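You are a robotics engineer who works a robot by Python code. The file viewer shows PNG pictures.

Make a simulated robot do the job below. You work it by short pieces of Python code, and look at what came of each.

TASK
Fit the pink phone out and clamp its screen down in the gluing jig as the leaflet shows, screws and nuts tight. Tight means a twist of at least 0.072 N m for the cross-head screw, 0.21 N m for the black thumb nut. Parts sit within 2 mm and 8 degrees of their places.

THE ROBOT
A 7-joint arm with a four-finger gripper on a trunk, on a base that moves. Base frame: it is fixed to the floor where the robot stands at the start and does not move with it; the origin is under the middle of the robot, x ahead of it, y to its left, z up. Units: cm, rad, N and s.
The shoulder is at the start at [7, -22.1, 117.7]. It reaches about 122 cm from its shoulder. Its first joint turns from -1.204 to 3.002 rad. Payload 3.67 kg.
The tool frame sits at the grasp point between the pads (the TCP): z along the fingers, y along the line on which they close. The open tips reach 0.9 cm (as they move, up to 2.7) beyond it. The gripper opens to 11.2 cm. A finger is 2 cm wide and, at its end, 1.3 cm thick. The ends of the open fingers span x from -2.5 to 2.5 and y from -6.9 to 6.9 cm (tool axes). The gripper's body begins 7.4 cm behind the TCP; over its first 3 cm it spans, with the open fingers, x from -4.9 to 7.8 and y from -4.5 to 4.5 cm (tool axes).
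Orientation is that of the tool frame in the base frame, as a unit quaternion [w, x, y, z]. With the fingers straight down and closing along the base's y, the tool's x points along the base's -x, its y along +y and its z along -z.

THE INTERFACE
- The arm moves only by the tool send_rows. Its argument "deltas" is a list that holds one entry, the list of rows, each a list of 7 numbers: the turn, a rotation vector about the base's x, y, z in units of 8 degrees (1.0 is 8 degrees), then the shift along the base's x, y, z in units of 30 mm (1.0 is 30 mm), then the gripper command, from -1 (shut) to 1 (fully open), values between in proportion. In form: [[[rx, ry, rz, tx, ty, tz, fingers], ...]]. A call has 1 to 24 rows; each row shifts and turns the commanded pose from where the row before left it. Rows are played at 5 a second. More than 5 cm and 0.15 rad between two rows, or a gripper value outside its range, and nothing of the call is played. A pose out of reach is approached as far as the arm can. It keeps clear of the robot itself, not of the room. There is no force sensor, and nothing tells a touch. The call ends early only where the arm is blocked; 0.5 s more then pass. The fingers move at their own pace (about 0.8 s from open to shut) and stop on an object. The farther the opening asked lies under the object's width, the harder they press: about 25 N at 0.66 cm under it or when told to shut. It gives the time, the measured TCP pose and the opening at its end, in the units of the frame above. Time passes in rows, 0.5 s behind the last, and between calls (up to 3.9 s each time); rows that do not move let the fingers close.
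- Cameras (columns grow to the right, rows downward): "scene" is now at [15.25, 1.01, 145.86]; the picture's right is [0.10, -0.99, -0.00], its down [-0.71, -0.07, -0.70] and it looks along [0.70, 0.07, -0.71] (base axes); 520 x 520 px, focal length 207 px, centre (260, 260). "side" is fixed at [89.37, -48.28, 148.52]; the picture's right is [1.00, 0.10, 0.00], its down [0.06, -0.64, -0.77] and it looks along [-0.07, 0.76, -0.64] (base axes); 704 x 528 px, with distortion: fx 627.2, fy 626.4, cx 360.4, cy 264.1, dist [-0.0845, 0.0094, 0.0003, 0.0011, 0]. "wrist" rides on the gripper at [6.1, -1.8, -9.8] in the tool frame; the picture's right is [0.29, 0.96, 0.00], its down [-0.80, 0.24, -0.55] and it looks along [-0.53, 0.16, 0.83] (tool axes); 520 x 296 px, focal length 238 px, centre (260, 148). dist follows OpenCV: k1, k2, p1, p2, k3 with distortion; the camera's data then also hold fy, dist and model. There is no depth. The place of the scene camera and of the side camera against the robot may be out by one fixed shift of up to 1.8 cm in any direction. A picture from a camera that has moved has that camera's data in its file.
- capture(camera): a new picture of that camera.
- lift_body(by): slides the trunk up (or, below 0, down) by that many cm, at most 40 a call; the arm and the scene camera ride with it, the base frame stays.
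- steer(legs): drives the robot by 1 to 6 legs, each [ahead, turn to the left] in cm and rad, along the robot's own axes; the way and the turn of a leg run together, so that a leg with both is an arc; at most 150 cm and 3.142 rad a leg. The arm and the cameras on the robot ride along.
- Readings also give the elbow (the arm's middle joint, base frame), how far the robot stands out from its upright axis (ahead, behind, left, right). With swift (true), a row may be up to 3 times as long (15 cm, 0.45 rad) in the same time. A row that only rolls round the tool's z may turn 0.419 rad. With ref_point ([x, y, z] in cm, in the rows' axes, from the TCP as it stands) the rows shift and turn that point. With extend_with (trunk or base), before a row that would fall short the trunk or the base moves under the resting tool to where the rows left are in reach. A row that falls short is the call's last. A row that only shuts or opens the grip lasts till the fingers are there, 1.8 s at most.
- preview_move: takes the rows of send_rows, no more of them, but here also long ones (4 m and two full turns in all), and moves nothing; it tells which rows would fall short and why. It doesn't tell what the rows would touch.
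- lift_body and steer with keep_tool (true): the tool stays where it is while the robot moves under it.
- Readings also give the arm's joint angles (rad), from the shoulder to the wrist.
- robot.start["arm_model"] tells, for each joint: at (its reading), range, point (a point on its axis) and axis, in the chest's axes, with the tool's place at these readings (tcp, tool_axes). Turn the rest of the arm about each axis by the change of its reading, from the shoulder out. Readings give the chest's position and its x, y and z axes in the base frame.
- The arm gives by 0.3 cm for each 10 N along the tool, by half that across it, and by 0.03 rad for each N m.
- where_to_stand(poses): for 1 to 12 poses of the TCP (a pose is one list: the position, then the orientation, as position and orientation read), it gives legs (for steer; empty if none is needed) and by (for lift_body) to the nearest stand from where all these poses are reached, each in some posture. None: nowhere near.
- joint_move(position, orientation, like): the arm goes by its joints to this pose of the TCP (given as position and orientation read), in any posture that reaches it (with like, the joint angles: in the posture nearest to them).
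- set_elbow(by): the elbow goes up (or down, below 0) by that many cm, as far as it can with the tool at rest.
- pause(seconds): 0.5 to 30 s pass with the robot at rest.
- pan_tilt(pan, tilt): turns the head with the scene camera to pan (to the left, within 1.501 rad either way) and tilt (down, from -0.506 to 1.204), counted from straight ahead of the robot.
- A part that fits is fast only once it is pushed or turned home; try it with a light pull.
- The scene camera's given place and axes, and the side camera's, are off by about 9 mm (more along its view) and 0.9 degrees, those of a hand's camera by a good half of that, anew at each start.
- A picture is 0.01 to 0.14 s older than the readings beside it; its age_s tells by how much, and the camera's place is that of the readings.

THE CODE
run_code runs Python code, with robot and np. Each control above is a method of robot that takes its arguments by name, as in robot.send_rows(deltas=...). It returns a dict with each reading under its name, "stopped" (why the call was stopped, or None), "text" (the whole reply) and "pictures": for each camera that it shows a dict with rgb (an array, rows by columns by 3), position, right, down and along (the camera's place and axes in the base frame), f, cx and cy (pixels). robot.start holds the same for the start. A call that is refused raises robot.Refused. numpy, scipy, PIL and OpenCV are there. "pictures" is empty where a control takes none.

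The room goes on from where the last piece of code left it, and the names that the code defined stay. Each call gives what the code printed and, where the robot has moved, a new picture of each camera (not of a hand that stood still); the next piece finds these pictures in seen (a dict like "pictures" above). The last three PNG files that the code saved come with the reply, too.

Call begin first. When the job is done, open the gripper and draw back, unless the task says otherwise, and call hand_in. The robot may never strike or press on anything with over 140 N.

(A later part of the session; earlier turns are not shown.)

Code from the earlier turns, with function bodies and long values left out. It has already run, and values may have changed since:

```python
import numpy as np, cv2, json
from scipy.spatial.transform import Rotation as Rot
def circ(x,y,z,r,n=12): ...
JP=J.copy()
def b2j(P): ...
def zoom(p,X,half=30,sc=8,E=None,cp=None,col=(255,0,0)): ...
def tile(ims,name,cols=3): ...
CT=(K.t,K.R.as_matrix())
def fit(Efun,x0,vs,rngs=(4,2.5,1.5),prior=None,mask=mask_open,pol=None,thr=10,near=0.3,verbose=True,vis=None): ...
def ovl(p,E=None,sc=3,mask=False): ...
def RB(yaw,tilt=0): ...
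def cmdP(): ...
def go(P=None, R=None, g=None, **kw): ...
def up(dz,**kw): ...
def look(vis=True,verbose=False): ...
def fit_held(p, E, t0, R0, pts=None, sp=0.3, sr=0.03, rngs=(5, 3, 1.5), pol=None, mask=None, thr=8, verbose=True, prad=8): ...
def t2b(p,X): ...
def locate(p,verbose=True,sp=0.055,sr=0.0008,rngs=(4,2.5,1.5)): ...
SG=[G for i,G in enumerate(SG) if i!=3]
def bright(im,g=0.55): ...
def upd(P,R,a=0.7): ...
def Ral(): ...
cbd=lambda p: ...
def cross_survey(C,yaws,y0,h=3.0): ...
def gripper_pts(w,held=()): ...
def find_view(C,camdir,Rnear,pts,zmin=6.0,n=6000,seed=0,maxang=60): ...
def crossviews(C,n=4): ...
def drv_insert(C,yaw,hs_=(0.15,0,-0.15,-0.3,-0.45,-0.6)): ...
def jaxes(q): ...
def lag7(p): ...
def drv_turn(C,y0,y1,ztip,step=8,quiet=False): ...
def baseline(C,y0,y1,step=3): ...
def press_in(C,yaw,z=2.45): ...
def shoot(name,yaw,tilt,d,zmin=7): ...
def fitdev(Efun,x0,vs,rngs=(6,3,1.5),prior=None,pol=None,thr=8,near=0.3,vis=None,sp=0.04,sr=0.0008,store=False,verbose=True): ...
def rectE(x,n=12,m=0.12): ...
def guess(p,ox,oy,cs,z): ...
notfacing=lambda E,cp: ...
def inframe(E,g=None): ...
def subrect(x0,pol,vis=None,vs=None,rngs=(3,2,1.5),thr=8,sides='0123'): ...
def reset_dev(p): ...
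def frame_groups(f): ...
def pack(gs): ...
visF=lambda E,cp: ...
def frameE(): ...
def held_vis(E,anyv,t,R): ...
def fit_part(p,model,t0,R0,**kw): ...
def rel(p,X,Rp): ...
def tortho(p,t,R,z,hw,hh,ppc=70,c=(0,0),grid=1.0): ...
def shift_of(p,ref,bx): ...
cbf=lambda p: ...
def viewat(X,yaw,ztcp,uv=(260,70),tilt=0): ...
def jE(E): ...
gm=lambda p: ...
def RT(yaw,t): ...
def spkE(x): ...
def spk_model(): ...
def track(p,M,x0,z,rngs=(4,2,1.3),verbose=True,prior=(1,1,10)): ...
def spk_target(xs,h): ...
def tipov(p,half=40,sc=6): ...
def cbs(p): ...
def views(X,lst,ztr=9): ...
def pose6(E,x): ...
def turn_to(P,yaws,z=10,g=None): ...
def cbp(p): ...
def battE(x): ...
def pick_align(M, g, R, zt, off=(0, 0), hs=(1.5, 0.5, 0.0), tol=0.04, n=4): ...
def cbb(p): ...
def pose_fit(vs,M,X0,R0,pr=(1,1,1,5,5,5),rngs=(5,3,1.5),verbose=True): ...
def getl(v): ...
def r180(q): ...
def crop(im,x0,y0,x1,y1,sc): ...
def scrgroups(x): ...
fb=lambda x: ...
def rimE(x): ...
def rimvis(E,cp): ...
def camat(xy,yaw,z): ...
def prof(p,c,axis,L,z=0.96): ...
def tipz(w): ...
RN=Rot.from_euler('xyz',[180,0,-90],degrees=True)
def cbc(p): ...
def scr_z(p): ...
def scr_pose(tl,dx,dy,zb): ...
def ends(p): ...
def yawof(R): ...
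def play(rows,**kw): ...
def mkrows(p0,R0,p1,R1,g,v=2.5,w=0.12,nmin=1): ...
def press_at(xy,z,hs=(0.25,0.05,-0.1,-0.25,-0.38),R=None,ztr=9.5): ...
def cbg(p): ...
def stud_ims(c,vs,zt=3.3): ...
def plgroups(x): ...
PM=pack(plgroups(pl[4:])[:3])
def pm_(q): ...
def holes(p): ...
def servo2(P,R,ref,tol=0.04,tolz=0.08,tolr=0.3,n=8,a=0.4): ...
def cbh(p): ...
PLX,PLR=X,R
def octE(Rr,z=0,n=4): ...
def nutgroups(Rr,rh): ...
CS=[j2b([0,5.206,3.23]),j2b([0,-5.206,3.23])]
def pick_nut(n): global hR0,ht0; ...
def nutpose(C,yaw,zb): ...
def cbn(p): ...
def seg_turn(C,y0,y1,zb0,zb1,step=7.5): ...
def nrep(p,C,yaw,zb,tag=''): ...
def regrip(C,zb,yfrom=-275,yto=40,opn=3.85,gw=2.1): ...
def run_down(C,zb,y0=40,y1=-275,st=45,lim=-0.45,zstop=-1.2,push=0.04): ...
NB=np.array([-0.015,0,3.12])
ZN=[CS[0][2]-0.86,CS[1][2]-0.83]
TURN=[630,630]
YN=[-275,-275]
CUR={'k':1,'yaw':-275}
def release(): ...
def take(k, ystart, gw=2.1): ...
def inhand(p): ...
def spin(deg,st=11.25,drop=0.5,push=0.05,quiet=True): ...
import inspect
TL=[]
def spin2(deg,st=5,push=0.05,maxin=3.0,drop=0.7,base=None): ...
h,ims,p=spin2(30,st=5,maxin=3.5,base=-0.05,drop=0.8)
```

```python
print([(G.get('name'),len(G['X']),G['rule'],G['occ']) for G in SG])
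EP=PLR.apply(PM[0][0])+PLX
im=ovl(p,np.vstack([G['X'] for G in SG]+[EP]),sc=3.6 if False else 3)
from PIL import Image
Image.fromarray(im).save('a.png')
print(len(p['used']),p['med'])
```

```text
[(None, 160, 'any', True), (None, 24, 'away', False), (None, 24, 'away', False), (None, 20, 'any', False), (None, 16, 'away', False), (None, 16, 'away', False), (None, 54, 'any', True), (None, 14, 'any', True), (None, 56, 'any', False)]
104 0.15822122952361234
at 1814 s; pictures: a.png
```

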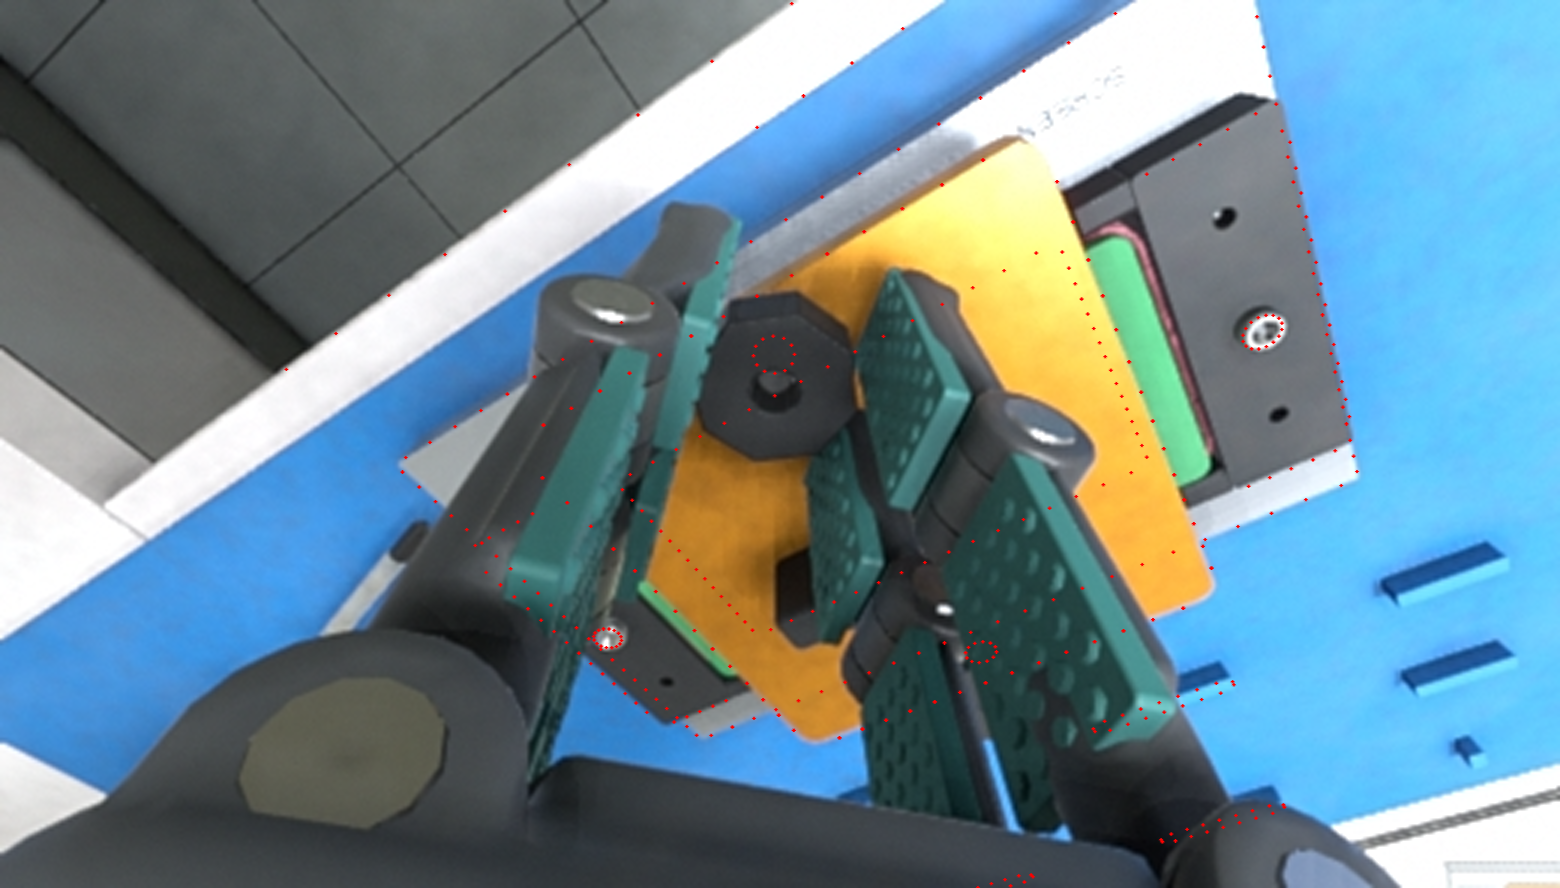

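```python
pre,p=take(0,40,gw=2.1)
print(inhand(p))
h,ims,p=spin2(90,st=6,maxin=4.0,base=-0.1,drop=0.85)
tile(ims,'a.png',4)
print(CUR,TURN,ZN)
```

```text
servo2 0 True e [ 0.078 -0.082  0.133] er [-0.233  0.033 -0.092] n 76
servo2 7 True e [-0.009 -0.003 -0.009] er [ 0.253 -0.024 -0.105] n 70
grip0 yaw 40 xy [-0.053  0.039] z -1.043 cmd -1.141 lag7 [-0.158  0.081  0.194] g 2.79 n 79
(array([ 0.072, -0.03 ,  1.483]), np.float64(2.421834925020936))
1446 yaw 34.0 lag -0.15 z -1.04 g 2.79 inhand 2.10 [ 0.07 -0.03  1.48] dev [-0.08 -0.    0.05] [-0.03  0.03 -0.  ]
1452 yaw 28.0 lag -0.53 z -1.06 g 2.79 inhand 2.20 [ 0.07 -0.03  1.48] dev [-0.1   0.01  0.04] [-0.02  0.02  0.03]
1458 yaw 22.0 lag -0.14 z -1.06 g 2.79 inhand 2.18 [ 0.06 -0.03  1.48] dev [-0.12 -0.    0.04] [-0.09  0.04  0.06]
1464 yaw 16.0 lag -0.14 z -1.06 g 2.79 inhand 1.88 [ 0.05 -0.02  1.48] dev [-0.11  0.01  0.03] [-0.   -0.11  0.05]
1470 yaw 10.0 lag -0.12 z -1.06 g 2.79 inhand 1.85 [ 0.03 -0.02  1.48] dev [-0.11  0.    0.04] [ 0.01 -0.02  0.02]
1476 yaw 4.0 lag -0.18 z -1.04 g 2.79 inhand 1.17 [0.07 0.02 1.47] dev [-0.08  0.    0.06] [-0.01 -0.01 -0.06]
1482 yaw -2.0 lag -0.35 z -1.04 g 2.79 inhand 1.84 [ 0.04 -0.01  1.48] dev [-0.06 -0.01  0.06] [-0.01 -0.05 -0.  ]
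1488 yaw -8.0 lag -0.38 z -1.04 g 2.79 inhand 1.97 [ 0.04 -0.01  1.48] dev [-0.07 -0.01  0.06] [ 0.   -0.12 -0.01]
1494 yaw -14.0 lag -0.43 z -1.04 g 2.79 inhand 1.96 [ 0.03 -0.01  1.48] dev [-0.07 -0.    0.06] [-0.05 -0.02 -0.06]
1500 yaw -20.0 lag -0.41 z -1.04 g 2.79 inhand 1.88 [ 0.03 -0.01  1.48] dev [-0.07  0.    0.07] [-0.03  0.03  0.02]
1506 yaw -26.0 lag -0.51 z -1.03 g 2.79 inhand 1.79 [ 0.04 -0.    1.48] dev [-0.08 -0.01  0.08] [-0.07 -0.06 -0.04]
1512 yaw -32.0 lag -0.33 z -1.04 g 2.79 inhand 1.96 [ 0.03 -0.    1.48] dev [-0.08  0.01  0.07] [-0.04 -0.02 -0.05]
1518 yaw -38.0 lag -0.58 z -1.05 g 2.79 inhand 1.96 [ 0.04 -0.    1.48] dev [-0.07  0.01  0.06] [-0.06 -0.03  0.05]
1524 yaw -44.0 lag -0.62 z -1.06 g 2.79 inhand 1.52 [0.05 0.01 1.47] dev [-0.06  0.01  0.05] [ 0.    0.04 -0.03]
1530 yaw -50.0 lag -0.60 z -1.06 g 2.79 inhand 1.72 [0.02 0.   1.48] dev [-0.07  0.01  0.04] [0.   0.02 0.11]
{'k': 0, 'yaw': np.float64(-50.0)} [np.float64(1530.0), np.float64(1485.0)] [np.float64(3.544776522209927), np.float64(3.590401522209926)]
at 1835 s; pictures: scene, wrist, side, a.png
```

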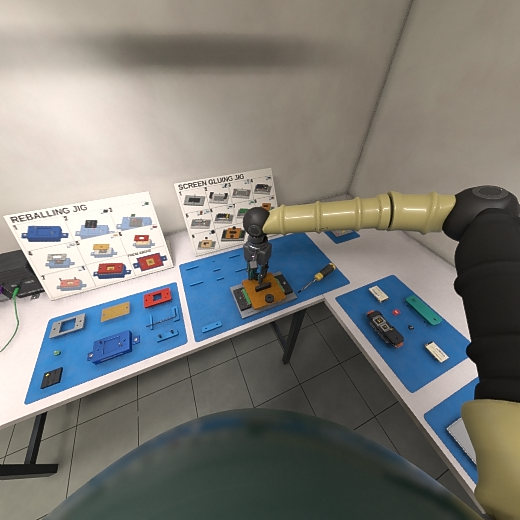

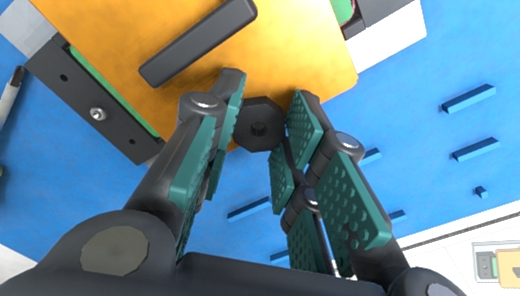

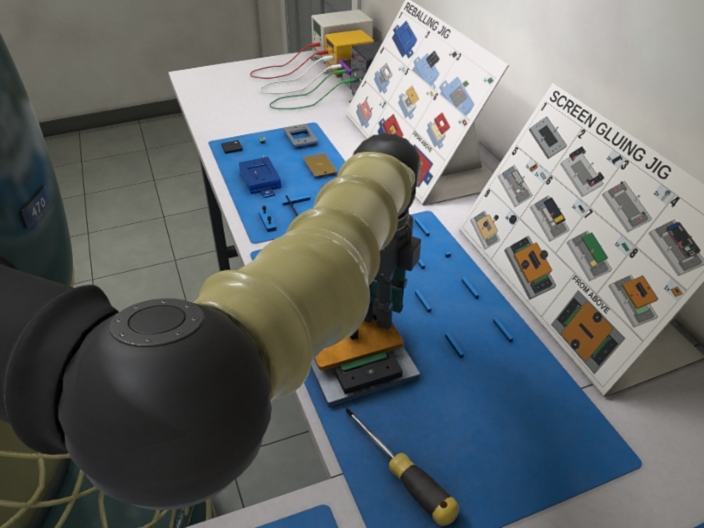

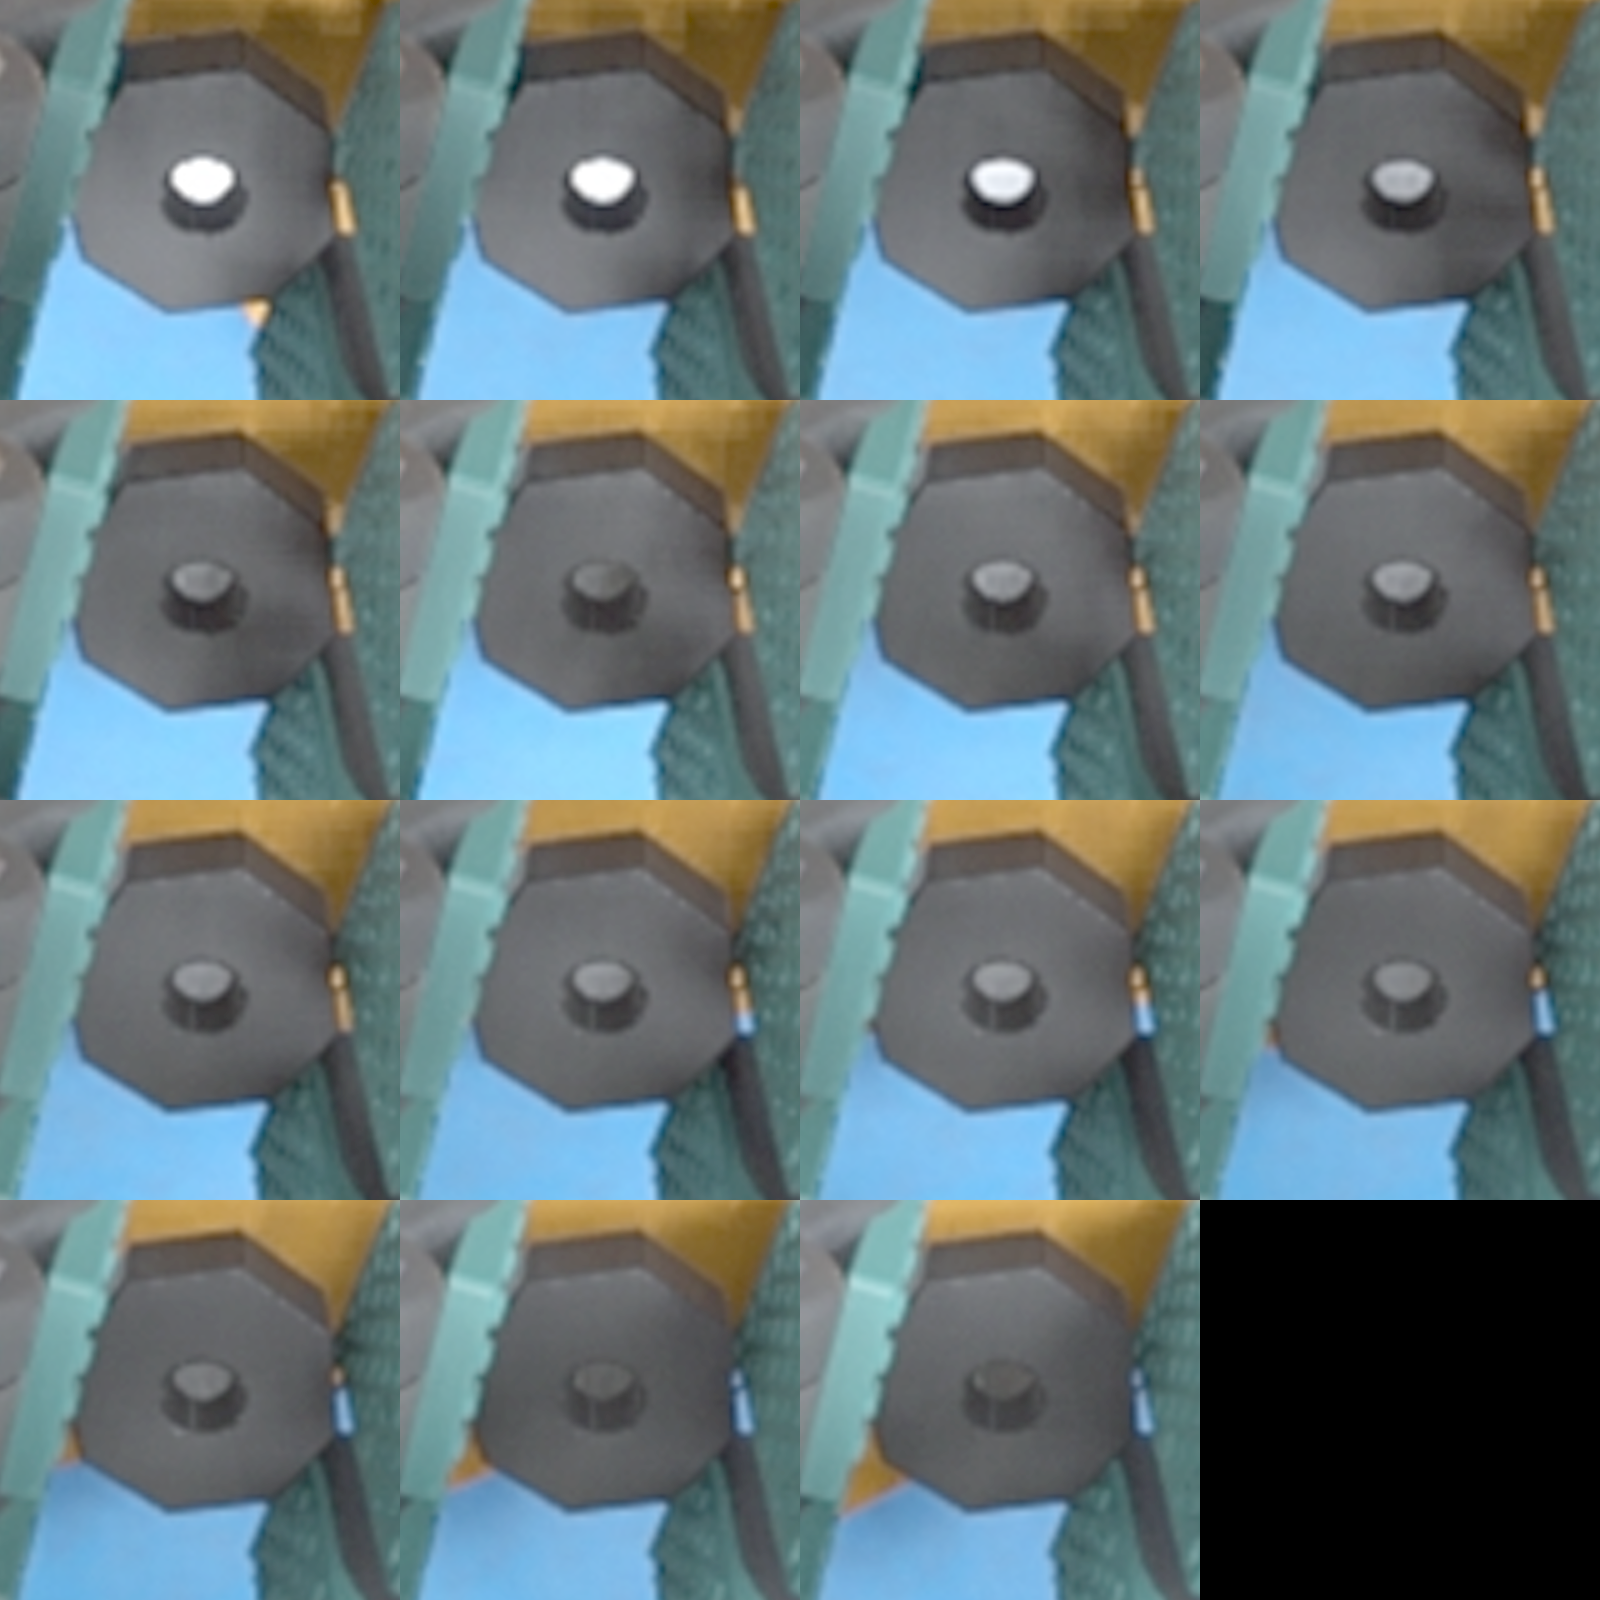

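```python
def micro(n,st,grip=True,push=0.05):
    k=CUR['k']; C=CS[k]; L=[]
    for i in range(n):
        y=CUR['yaw']; yn=y-st
        seg_turn(C,y,yn,ZN[k]-push,ZN[k]-push,step=max(st,0.1)); CUR['yaw']=yn
        if grip: TURN[k]+=st; YN[k]=yn
        p=look(); L.append(lag7(p)[2])
    print('grip' if grip else 'free',TURN[k],np.round(L,2),'mean %.2f'%np.mean(L),'g',p['grip']); return np.array(L),p
ZN[0]=CS[0][2]-1.09; ZN[1]=CS[1][2]-1.10
L1,p=micro(6,1.5)
go(g=3.85,hold=2); p=look(); print('opened',lag7(p))
L0,p=micro(6,1.5,grip=False)
print('torque',(L0.mean()-L1.mean())/1.72)
```

```text
grip 1539.0 [-0.8  -0.66 -0.62 -0.84 -0.75 -0.72] mean -0.73 g 2.79
opened [ 0.16  -0.072 -0.025]
free 1539.0 [-0.   -0.07 -0.03  0.01 -0.11 -0.08] mean -0.05 g 3.89
torque 0.3977835947475057
at 1842 s; pictures: scene, wrist, side
```

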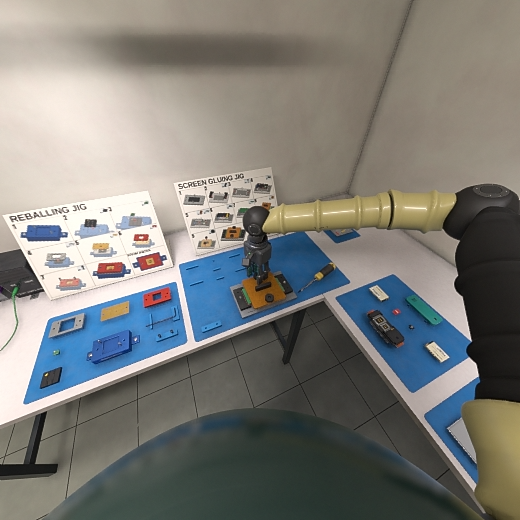

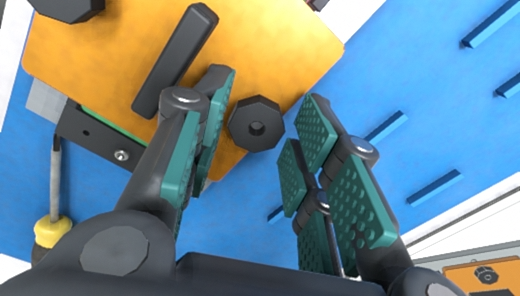

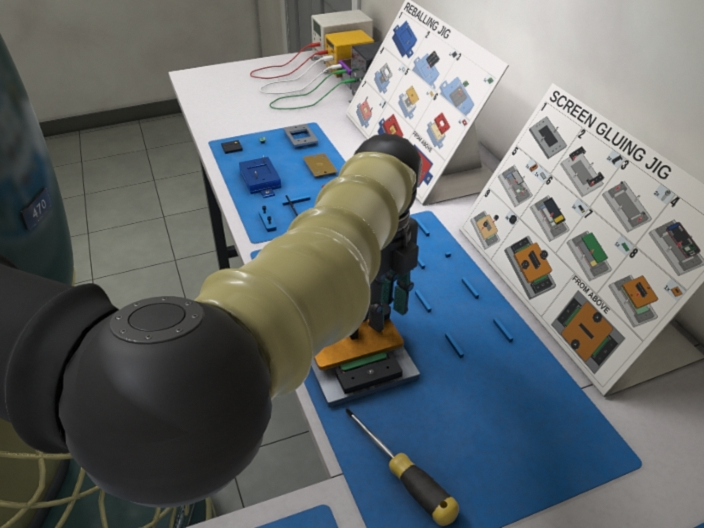

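```python
print('back nut vs hand after release (expect ~ +11)')
def nutang(p,a0):
    E=octE(1.6,0,6); t0=np.array([0,0,1.47]); E2,pol,anyv=pack([(E,[.58,.58,.58],'away'),(circ(0,0,0,0.425,12),[.58,.58,.58],'any')])
    R_0=Rot.from_rotvec([0,0,-np.radians(a0)])*RN
    v=held_vis(E2,anyv,t0,R_0); t,R=fit_held(p,(E2[0][v],E2[1][v]),t0,R_0,sp=0.08,sr=0.1,rngs=(3,2,1.3),pol=None,thr=6,verbose=False)
    return t,-(R*RN.inv()).as_rotvec(degrees=True)[2]
print(nutang(p,0),nutang(p,-5),nutang(p,-7),nutang(p,10))
YN[0]+=1.8; YN[1]+=1.6
pre,p=take(1,10,gw=2.1)
print(inhand(p))
for i in range(8):
    L1,p=micro(5,2.5); print('   inhand',inhand(p))
    if L1[-3:].mean()<-0.72: break
```

```text
back nut vs hand after release (expect ~ +11)
(array([ 0.04 , -0.072,  1.546]), np.float64(8.247144209348512)) (array([ 0.049, -0.078,  1.524]), np.float64(8.014235514103506)) (array([ 0.06 , -0.082,  1.498]), np.float64(7.91101095105395)) (array([ 0.039, -0.072,  1.549]), np.float64(8.661070528524176))
servo2 0 True e [ 0.067  0.035 -0.04 ] er [-0.012 -0.085  0.187] n 106
servo2 6 True e [-0.026 -0.03  -0.006] er [-0.092 -0.123  0.115] n 88
grip1 yaw -3 xy [-0.021 -0.029] z -1.040 cmd -1.100 lag7 [-0.003  0.117 -0.145] g 2.8 n 97
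(array([0.025, 0.015, 1.443]), np.float64(0.16466630437121765))
grip 1497.5 [-0.72 -0.81 -0.77 -0.36 -0.82] mean -0.70 g 2.8
   inhand (array([ 0.007, -0.004,  1.454]), np.float64(0.7307034312966781))
grip 1510.0 [-0.64 -1.05 -0.93 -0.85 -0.74] mean -0.84 g 2.8
   inhand (array([ 0.028, -0.002,  1.451]), np.float64(1.3656867918462838))
at 1856 s; pictures: scene, wrist, side
```

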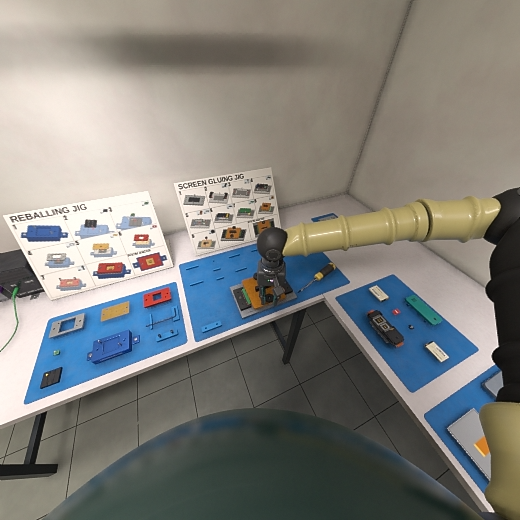

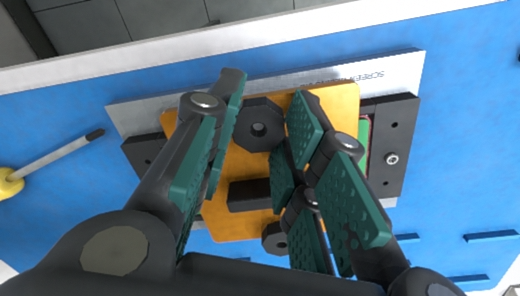

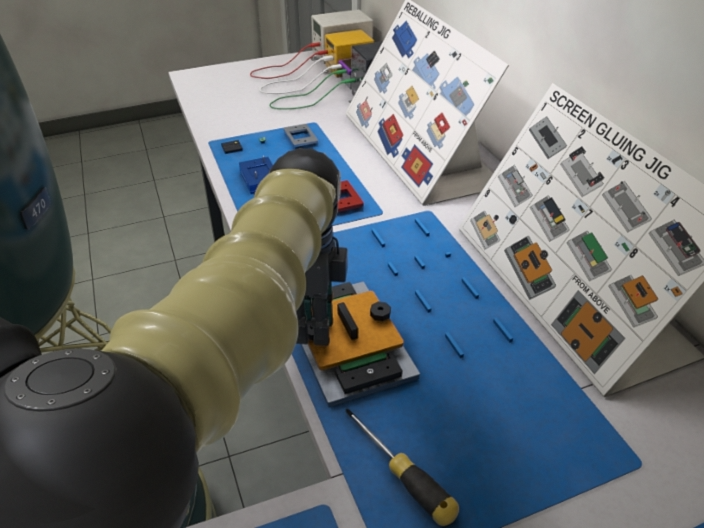

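```python
L1,p=micro(5,1.0); a=inhand(p)[1]; print('inhand',a)
go(g=3.85,hold=2); p=look(); print('opened',lag7(p),nutang(p,a))
L0,p=micro(6,1.0,grip=False); print(nutang(p,a+6))
YN[1]+=a
print('torque',(L0.mean()-L1.mean())/1.72)
```

```text
grip 1515.0 [-0.6  -0.74 -0.54 -0.66 -0.77] mean -0.67 g 2.8
inhand 1.3725850872456429
opened [ 0.144 -0.009 -0.03 ] (array([-0.04 , -0.087,  1.463]), np.float64(2.630557781140826))
free 1515.0 [-0.01 -0.23 -0.13 -0.14 -0.1  -0.14] mean -0.12 g 3.87
(array([-0.032,  0.023,  1.491]), np.float64(7.0446005999835))
torque 0.31453043429650873
at 1862 s; pictures: scene, wrist, side
```

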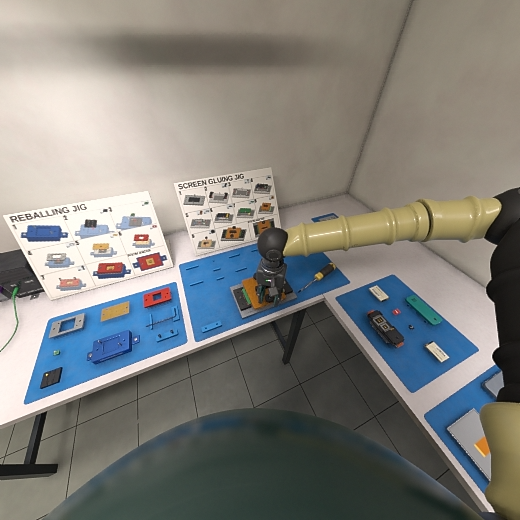

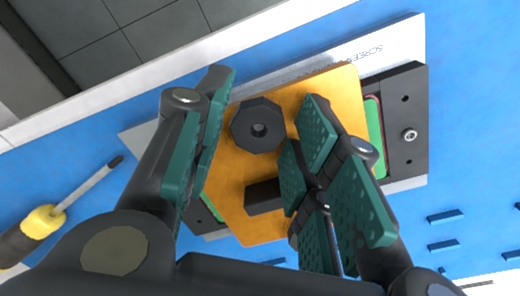

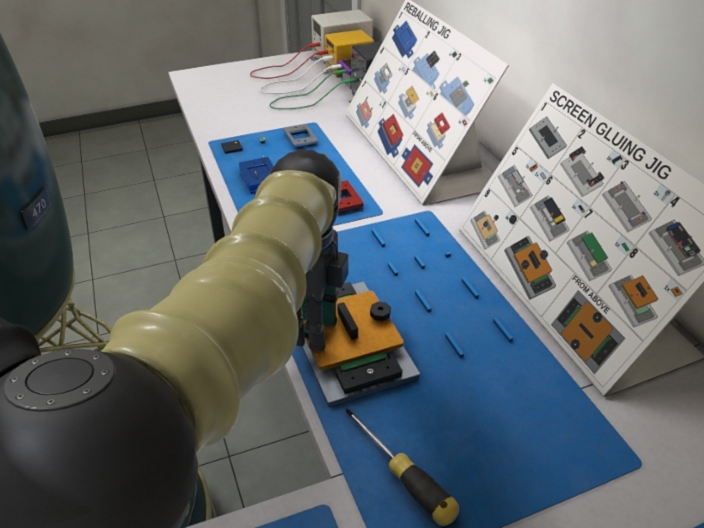

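```python
pre,p=take(1,CUR['yaw'],gw=2.1); print(inhand(p))
La,p=micro(4,1.5); L1,p=micro(7,1.2); a=inhand(p)[1]; print('inhand',a)
go(g=3.85,hold=2); p=look(); print('opened',lag7(p),nutang(p,a))
L0,p=micro(7,1.2,grip=False); YN[1]+=a
print('FRONT torque',(L0.mean()-L1.mean())/1.72)
pre,p=take(0,-20,gw=2.1); print(inhand(p))
La,p=micro(2,1.5); L1,p=micro(6,1.0); a=inhand(p)[1]; print('inhand',a)
go(g=3.85,hold=2); p=look(); print('opened',lag7(p),nutang(p,a))
L0,p=micro(6,1.0,grip=False); YN[0]+=a
print('BACK torque',(L0.mean()-L1.mean())/1.72)
```

```text
servo2 2 True e [ 0.047  0.015 -0.011] er [ 0.146 -0.282 -0.108] n 91
grip1 yaw -32 xy [0.01  0.055] z -1.118 cmd -1.100 lag7 [-0.293  0.163 -0.303] g 2.8 n 91
(array([0.04 , 0.003, 1.455]), np.float64(0.7602308035195403))
grip 1521.0 [-0.81 -0.65 -0.59 -0.85] mean -0.72 g 2.8
grip 1529.4000000000003 [-0.57 -0.87 -0.59 -0.88 -0.59 -0.95 -0.76] mean -0.74 g 2.8
inhand 1.1588736348535873
opened [-0.219  0.108 -0.146] (array([ 0.016, -0.099,  1.413]), np.float64(1.9849328033759517))
free 1529.4000000000003 [-0.34 -0.   -0.26 -0.16 -0.29  0.02 -0.31] mean -0.19 g 3.9
FRONT torque 0.32050402506974707
servo2 2 True e [-0.009 -0.     0.065] er [ 0.074 -0.06  -0.18 ] n 81
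servo2 7 False e [-0.052 -0.057  0.028] er [-0.196  0.035  0.187] n 79
grip0 yaw -12 xy [-0.04  -0.063] z -1.063 cmd -1.090 lag7 [ 0.226  0.081 -0.286] g 2.82 n 74
(array([-0.047, -0.006,  1.438]), np.float64(0.7933435311552082))
grip 1542.0 [-0.73 -0.76] mean -0.74 g 2.78
grip 1548.0 [-0.65 -0.79 -0.71 -0.67 -0.68 -0.71] mean -0.70 g 2.78
inhand 1.6208963306013744
opened [-0.128 -0.03  -0.026] (array([-0.047,  0.034,  1.428]), np.float64(3.2607268220839427))
free 1548.0 [-0.08 -0.02  0.01 -0.16 -0.17 -0.15] mean -0.10 g 3.85
BACK torque 0.3520272395202246
at 1899 s; pictures: scene, wrist, side
```

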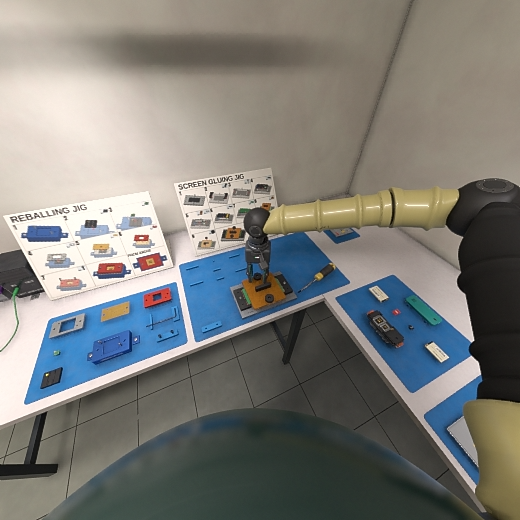

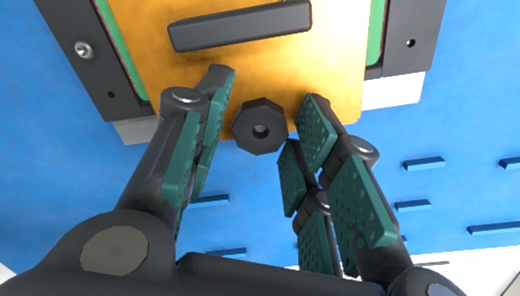

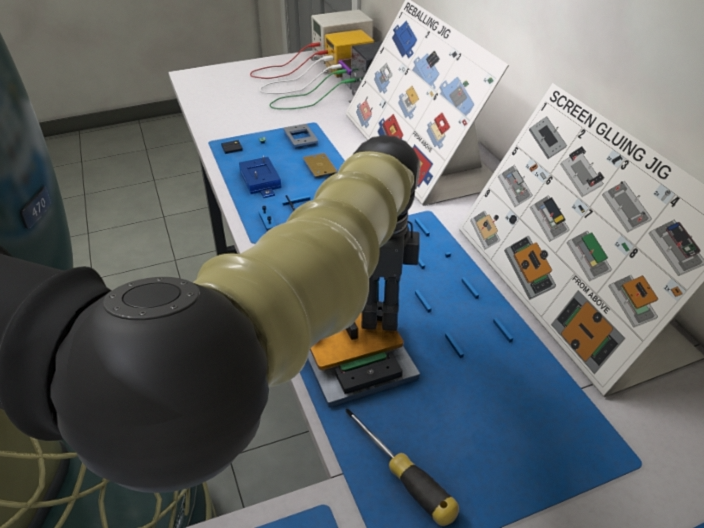

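```python
def finish(k,y0,n=3):
    pre,p=take(k,y0,gw=2.1); print(inhand(p))
    for i in range(n):
        La,p=micro(5,1.9)
        if La.mean()<-1.0: break
    L1,p=micro(7,1.0); a=inhand(p)[1]; print('inhand',a)
    go(g=3.85,hold=2); p=look(); print('opened',lag7(p),nutang(p,a))
    L0,p=micro(7,1.0,grip=False); YN[k]+=a
    print('NUT',k,'torque',(L0.mean()-L1.mean())/1.72); return p
p=finish(0,-20)
p=finish(1,-5)
```

```text
servo2 0 True e [-0.025  0.011 -0.043] er [ 0.107  0.129 -0.126] n 71
grip0 yaw -20 xy [-0.023  0.019] z -1.122 cmd -1.090 lag7 [ 0.023 -0.306  0.098] g 2.79 n 66
(array([-0.007,  0.014,  1.452]), np.float64(1.4438674327573133))
grip 1557.5000000000005 [-0.95 -0.96 -0.89 -0.91 -0.81] mean -0.91 g 2.79
grip 1567.000000000001 [-0.7  -1.21 -0.88 -0.77 -0.75] mean -0.86 g 2.79
grip 1576.5000000000014 [-0.86 -0.91 -0.99 -1.06 -1.08] mean -0.98 g 2.79
grip 1583.5000000000014 [-0.77 -0.98 -1.26 -0.87 -1.04 -0.78 -0.89] mean -0.94 g 2.79
inhand 2.6054830553907697
opened [-0.133 -0.206 -0.225] (array([-0.017, -0.057,  1.496]), np.float64(3.9599025798133747))
free 1583.5000000000014 [-0.28 -0.19 -0.23 -0.2  -0.24 -0.16 -0.11] mean -0.20 g 3.89
NUT 0 torque 0.4309248105913546
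servo2 0 True e [ 0.11   0.005 -0.172] er [0.104 0.273 0.066] n 109
servo2 2 True e [-0.018 -0.04  -0.006] er [ 0.009 -0.201  0.065] n 91
grip1 yaw -0 xy [-0.018 -0.049] z -1.105 cmd -1.100 lag7 [-0.028  0.284  0.038] g 2.83 n 96
(array([-0.079, -0.015,  1.471]), np.float64(0.989745779510969))
grip 1538.9000000000008 [-0.63 -1.06 -1.   -0.67 -0.98] mean -0.87 g 2.8
grip 1548.4000000000012 [-0.83 -0.97 -0.71 -1.03 -0.71] mean -0.85 g 2.8
grip 1557.9000000000017 [-0.8  -0.88 -0.87 -0.97 -0.95] mean -0.89 g 2.8
grip 1564.9000000000017 [-0.8  -0.95 -1.15 -0.67 -0.84 -1.02 -0.76] mean -0.88 g 2.8
inhand 2.3896789655896034
opened [-0.109  0.271 -0.084] (array([-0.101,  0.033,  1.36 ]), np.float64(5.196636776352759))
free 1564.9000000000017 [-0.11 -0.03 -0.08  0.    0.   -0.16 -0.18] mean -0.08 g 3.88
NUT 1 torque 0.467932802924343
at 1941 s; pictures: scene, wrist, side
```

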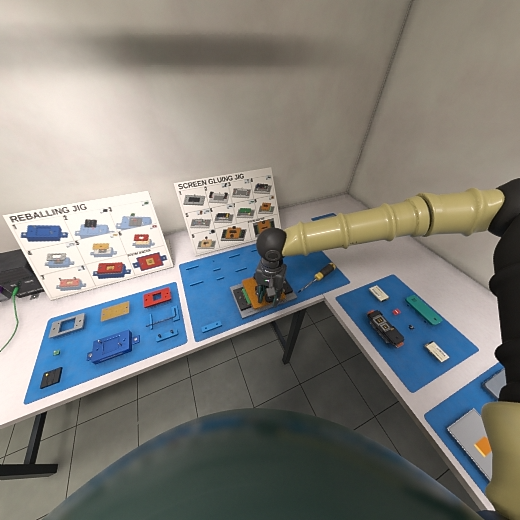

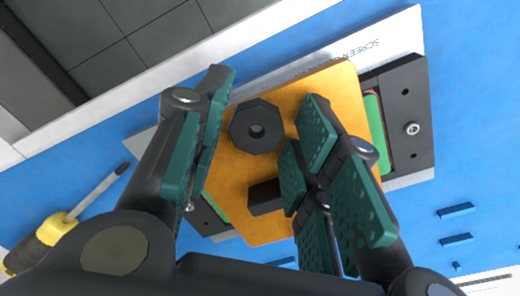

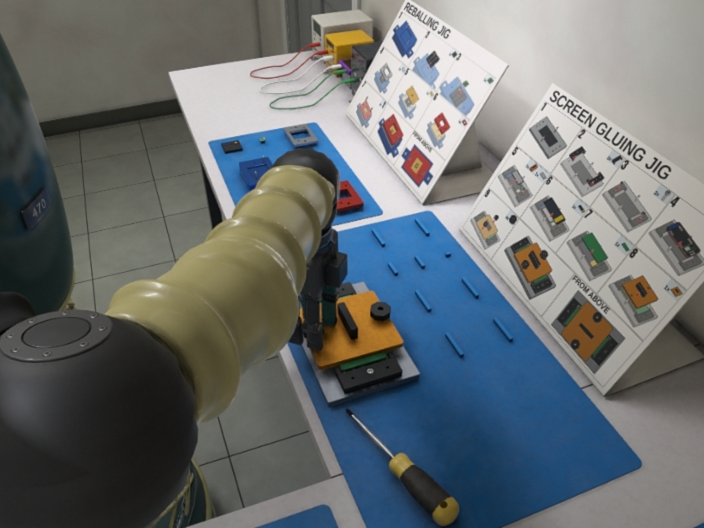

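```python
up(2.5,v=0.8); P=cmdP(); go(np.r_[P[:2],13.0],v=1.5); go(g=11.2,hold=3); p=look(); upd(p['P'],p['R'])
print(p['P'],yawof(p['R']),p['grip'])
```

```text
[-0.426 -3.998 13.117] -42.57930072545091 11.17
at 1944 s; pictures: scene, wrist, side
```

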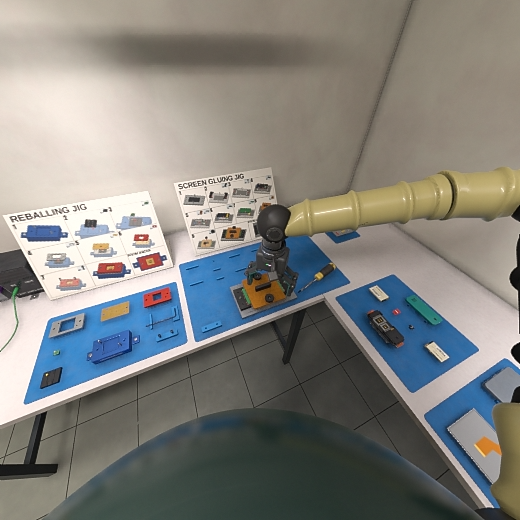

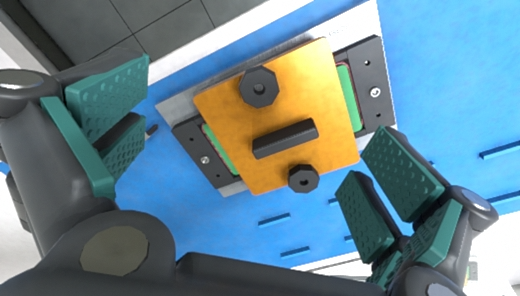

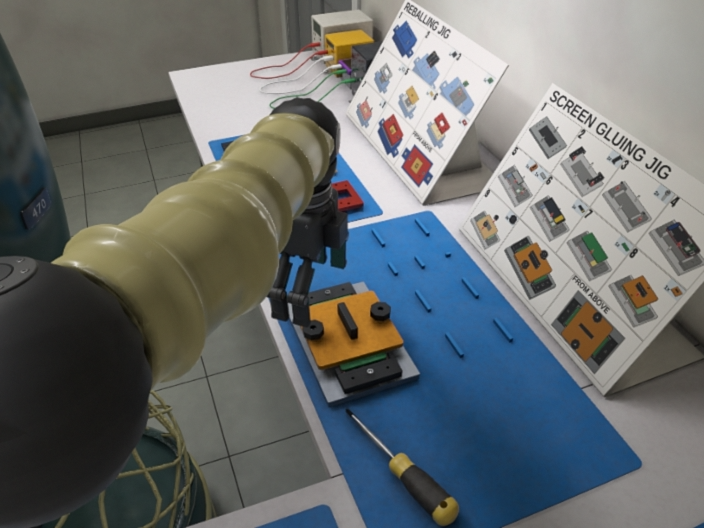

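```python
X=np.array([JP[0],JP[1],3.6])
for yaw,uv,z in [(-17,(260,120),12.5),(-107,(260,120),12.5),(-197,(260,120),12.5)]:
    print(viewat(X,yaw,z,uv)[0])
FINV=views(X,[(-17,(260,120),12.5),(-107,(260,120),12.5),(-197,(260,120),12.5)],ztr=13)
x,Rr,d=pose_fit(FINV,PM,PLX,PLR); print('plate',x,b2j(x),Rr.as_rotvec(degrees=True),'was',PLX)
ims=[cv2.resize(p['rgb'],None,fx=1.9,fy=1.9,interpolation=cv2.INTER_CUBIC) for p in FINV]
tile(ims,'a.png',2)
```

```text
[-0.264 -1.972 12.5  ]
[-3.551  1.045 12.5  ]
[-0.534  4.332 12.5  ]
[195, 175, 155]
fit [-0.426  1.201  3.602 -0.028  0.17  -1.054] n [52, 48, 48] med px 0.13
plate [-0.426  1.201  3.602] [-0.027  0.021  2.115] [ 0.104  0.047 -1.143] was [-0.418  1.195  3.638]
at 1956 s; pictures: scene, wrist, side, a.png
```

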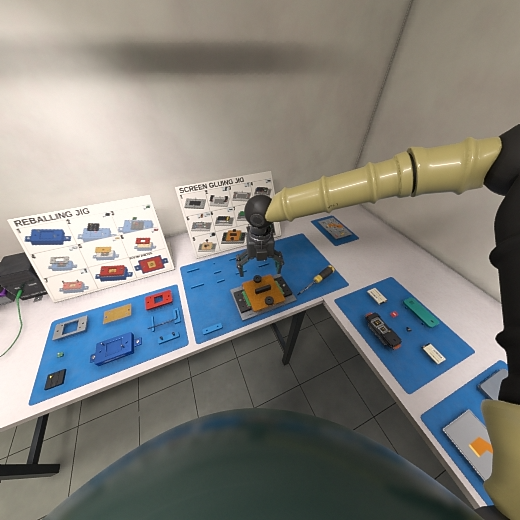

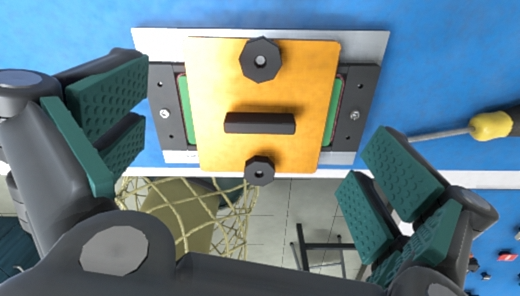

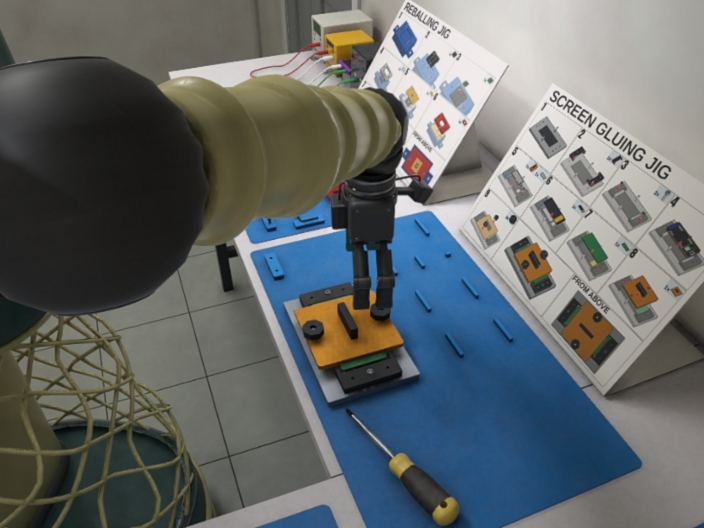

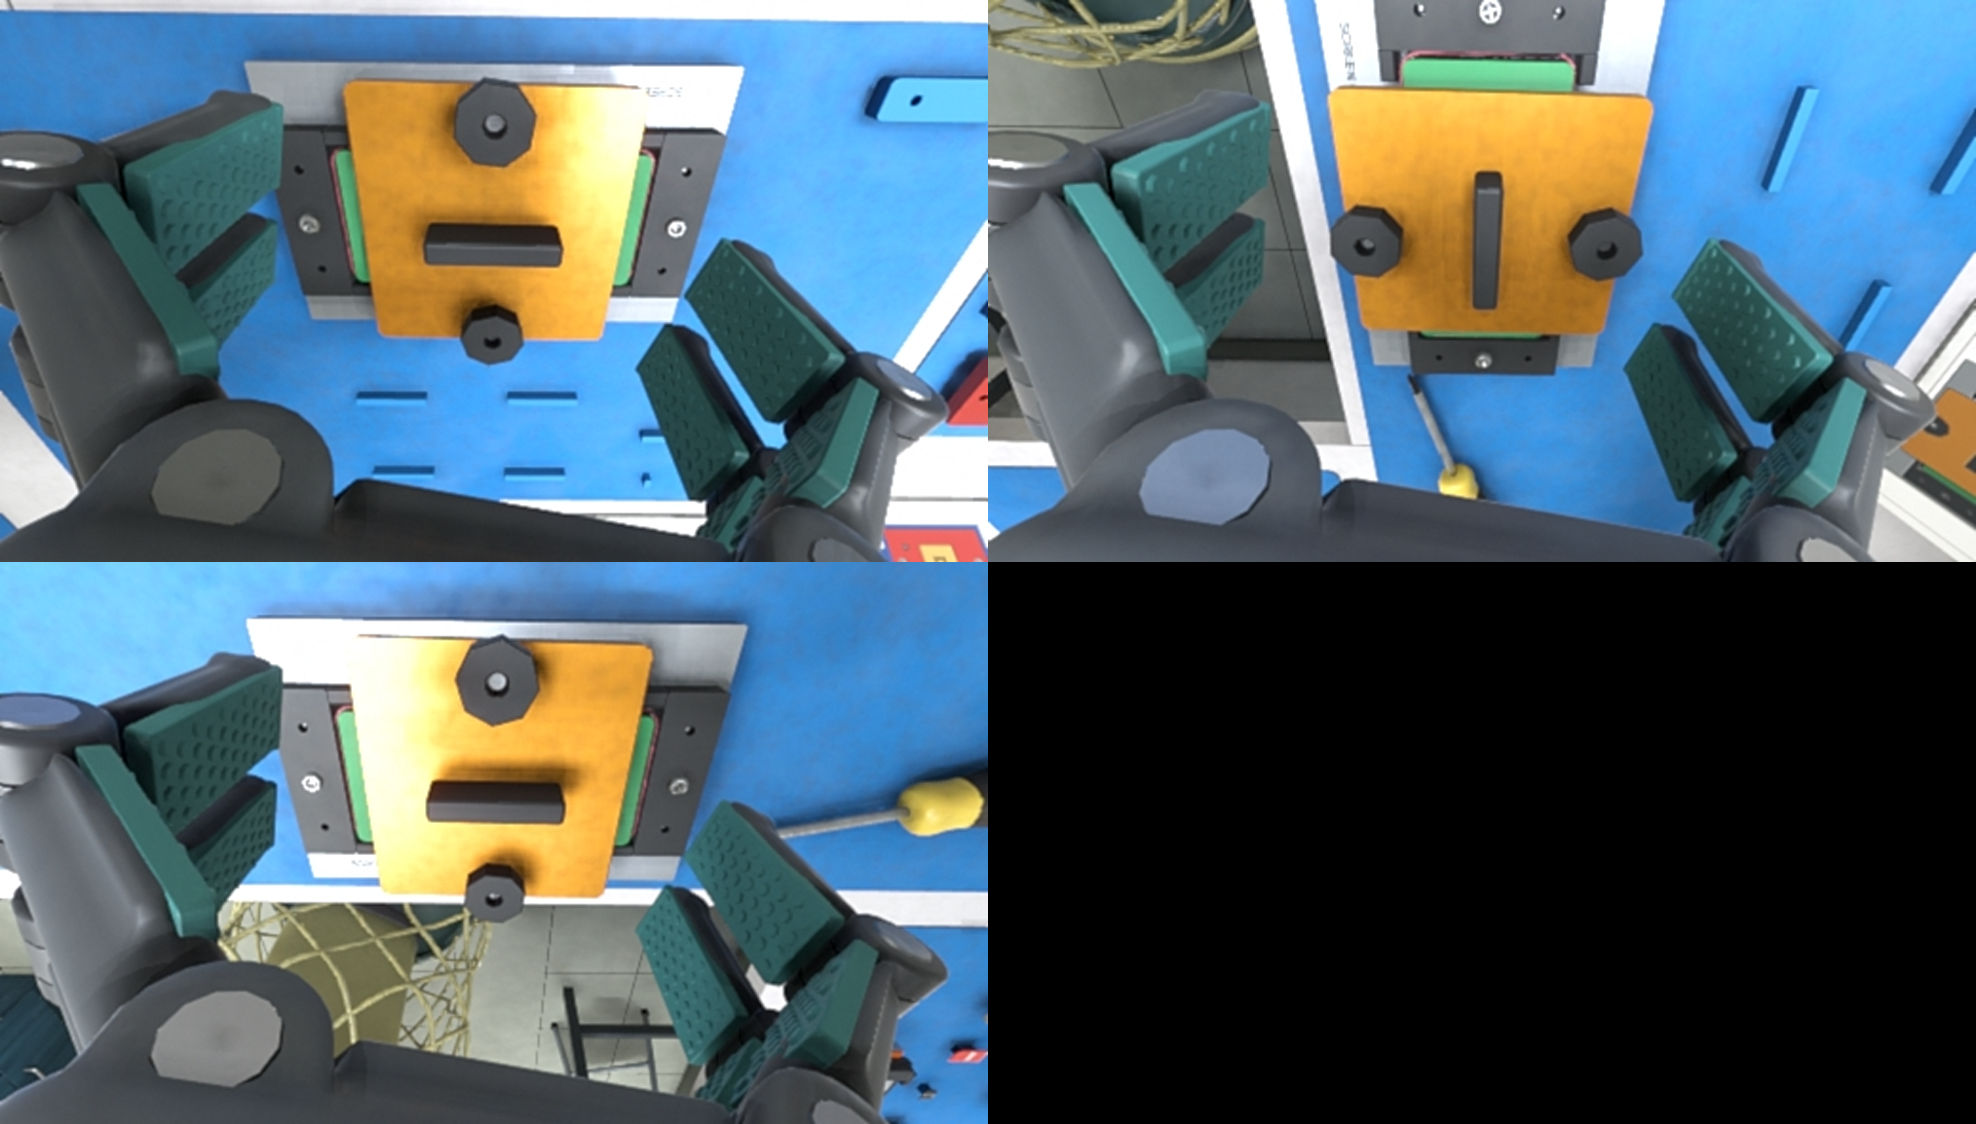

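```python
go(np.r_[cmdP()[:2],22.0],v=2.5)
go(np.array([4.0,-4.0,28.0]),RB(-150),v=2.5)
r=robot.capture(camera='side'); s1=r['pictures']['side']['rgb']; s0=robot.start['pictures']['side']['rgb']
tile([np.ascontiguousarray(s0),np.ascontiguousarray(s1)],'a.png',2)
src=np.float32([[553,84],[760,215],[603,395],[462,228]]); dst=np.float32([[0,0],[1200,0],[1200,900],[0,900]])
Image.fromarray(cv2.warpPerspective(s1,cv2.getPerspectiveTransform(src,dst),(1200,900),flags=cv2.INTER_CUBIC)).save('b.png')
import glob; print(glob.glob('*.png'))
for n in ['LP','LC','LC2']: print(n,type(globals()[n]), getattr(globals()[n],'shape',None))
```

```text
['a.png', 'c.png', 'b.png']
LP <class 'dict'> None
LC <class 'numpy.ndarray'> (3,)
LC2 <class 'dict'> None
at 1959 s; pictures: scene, wrist, side, a.png, b.png
```

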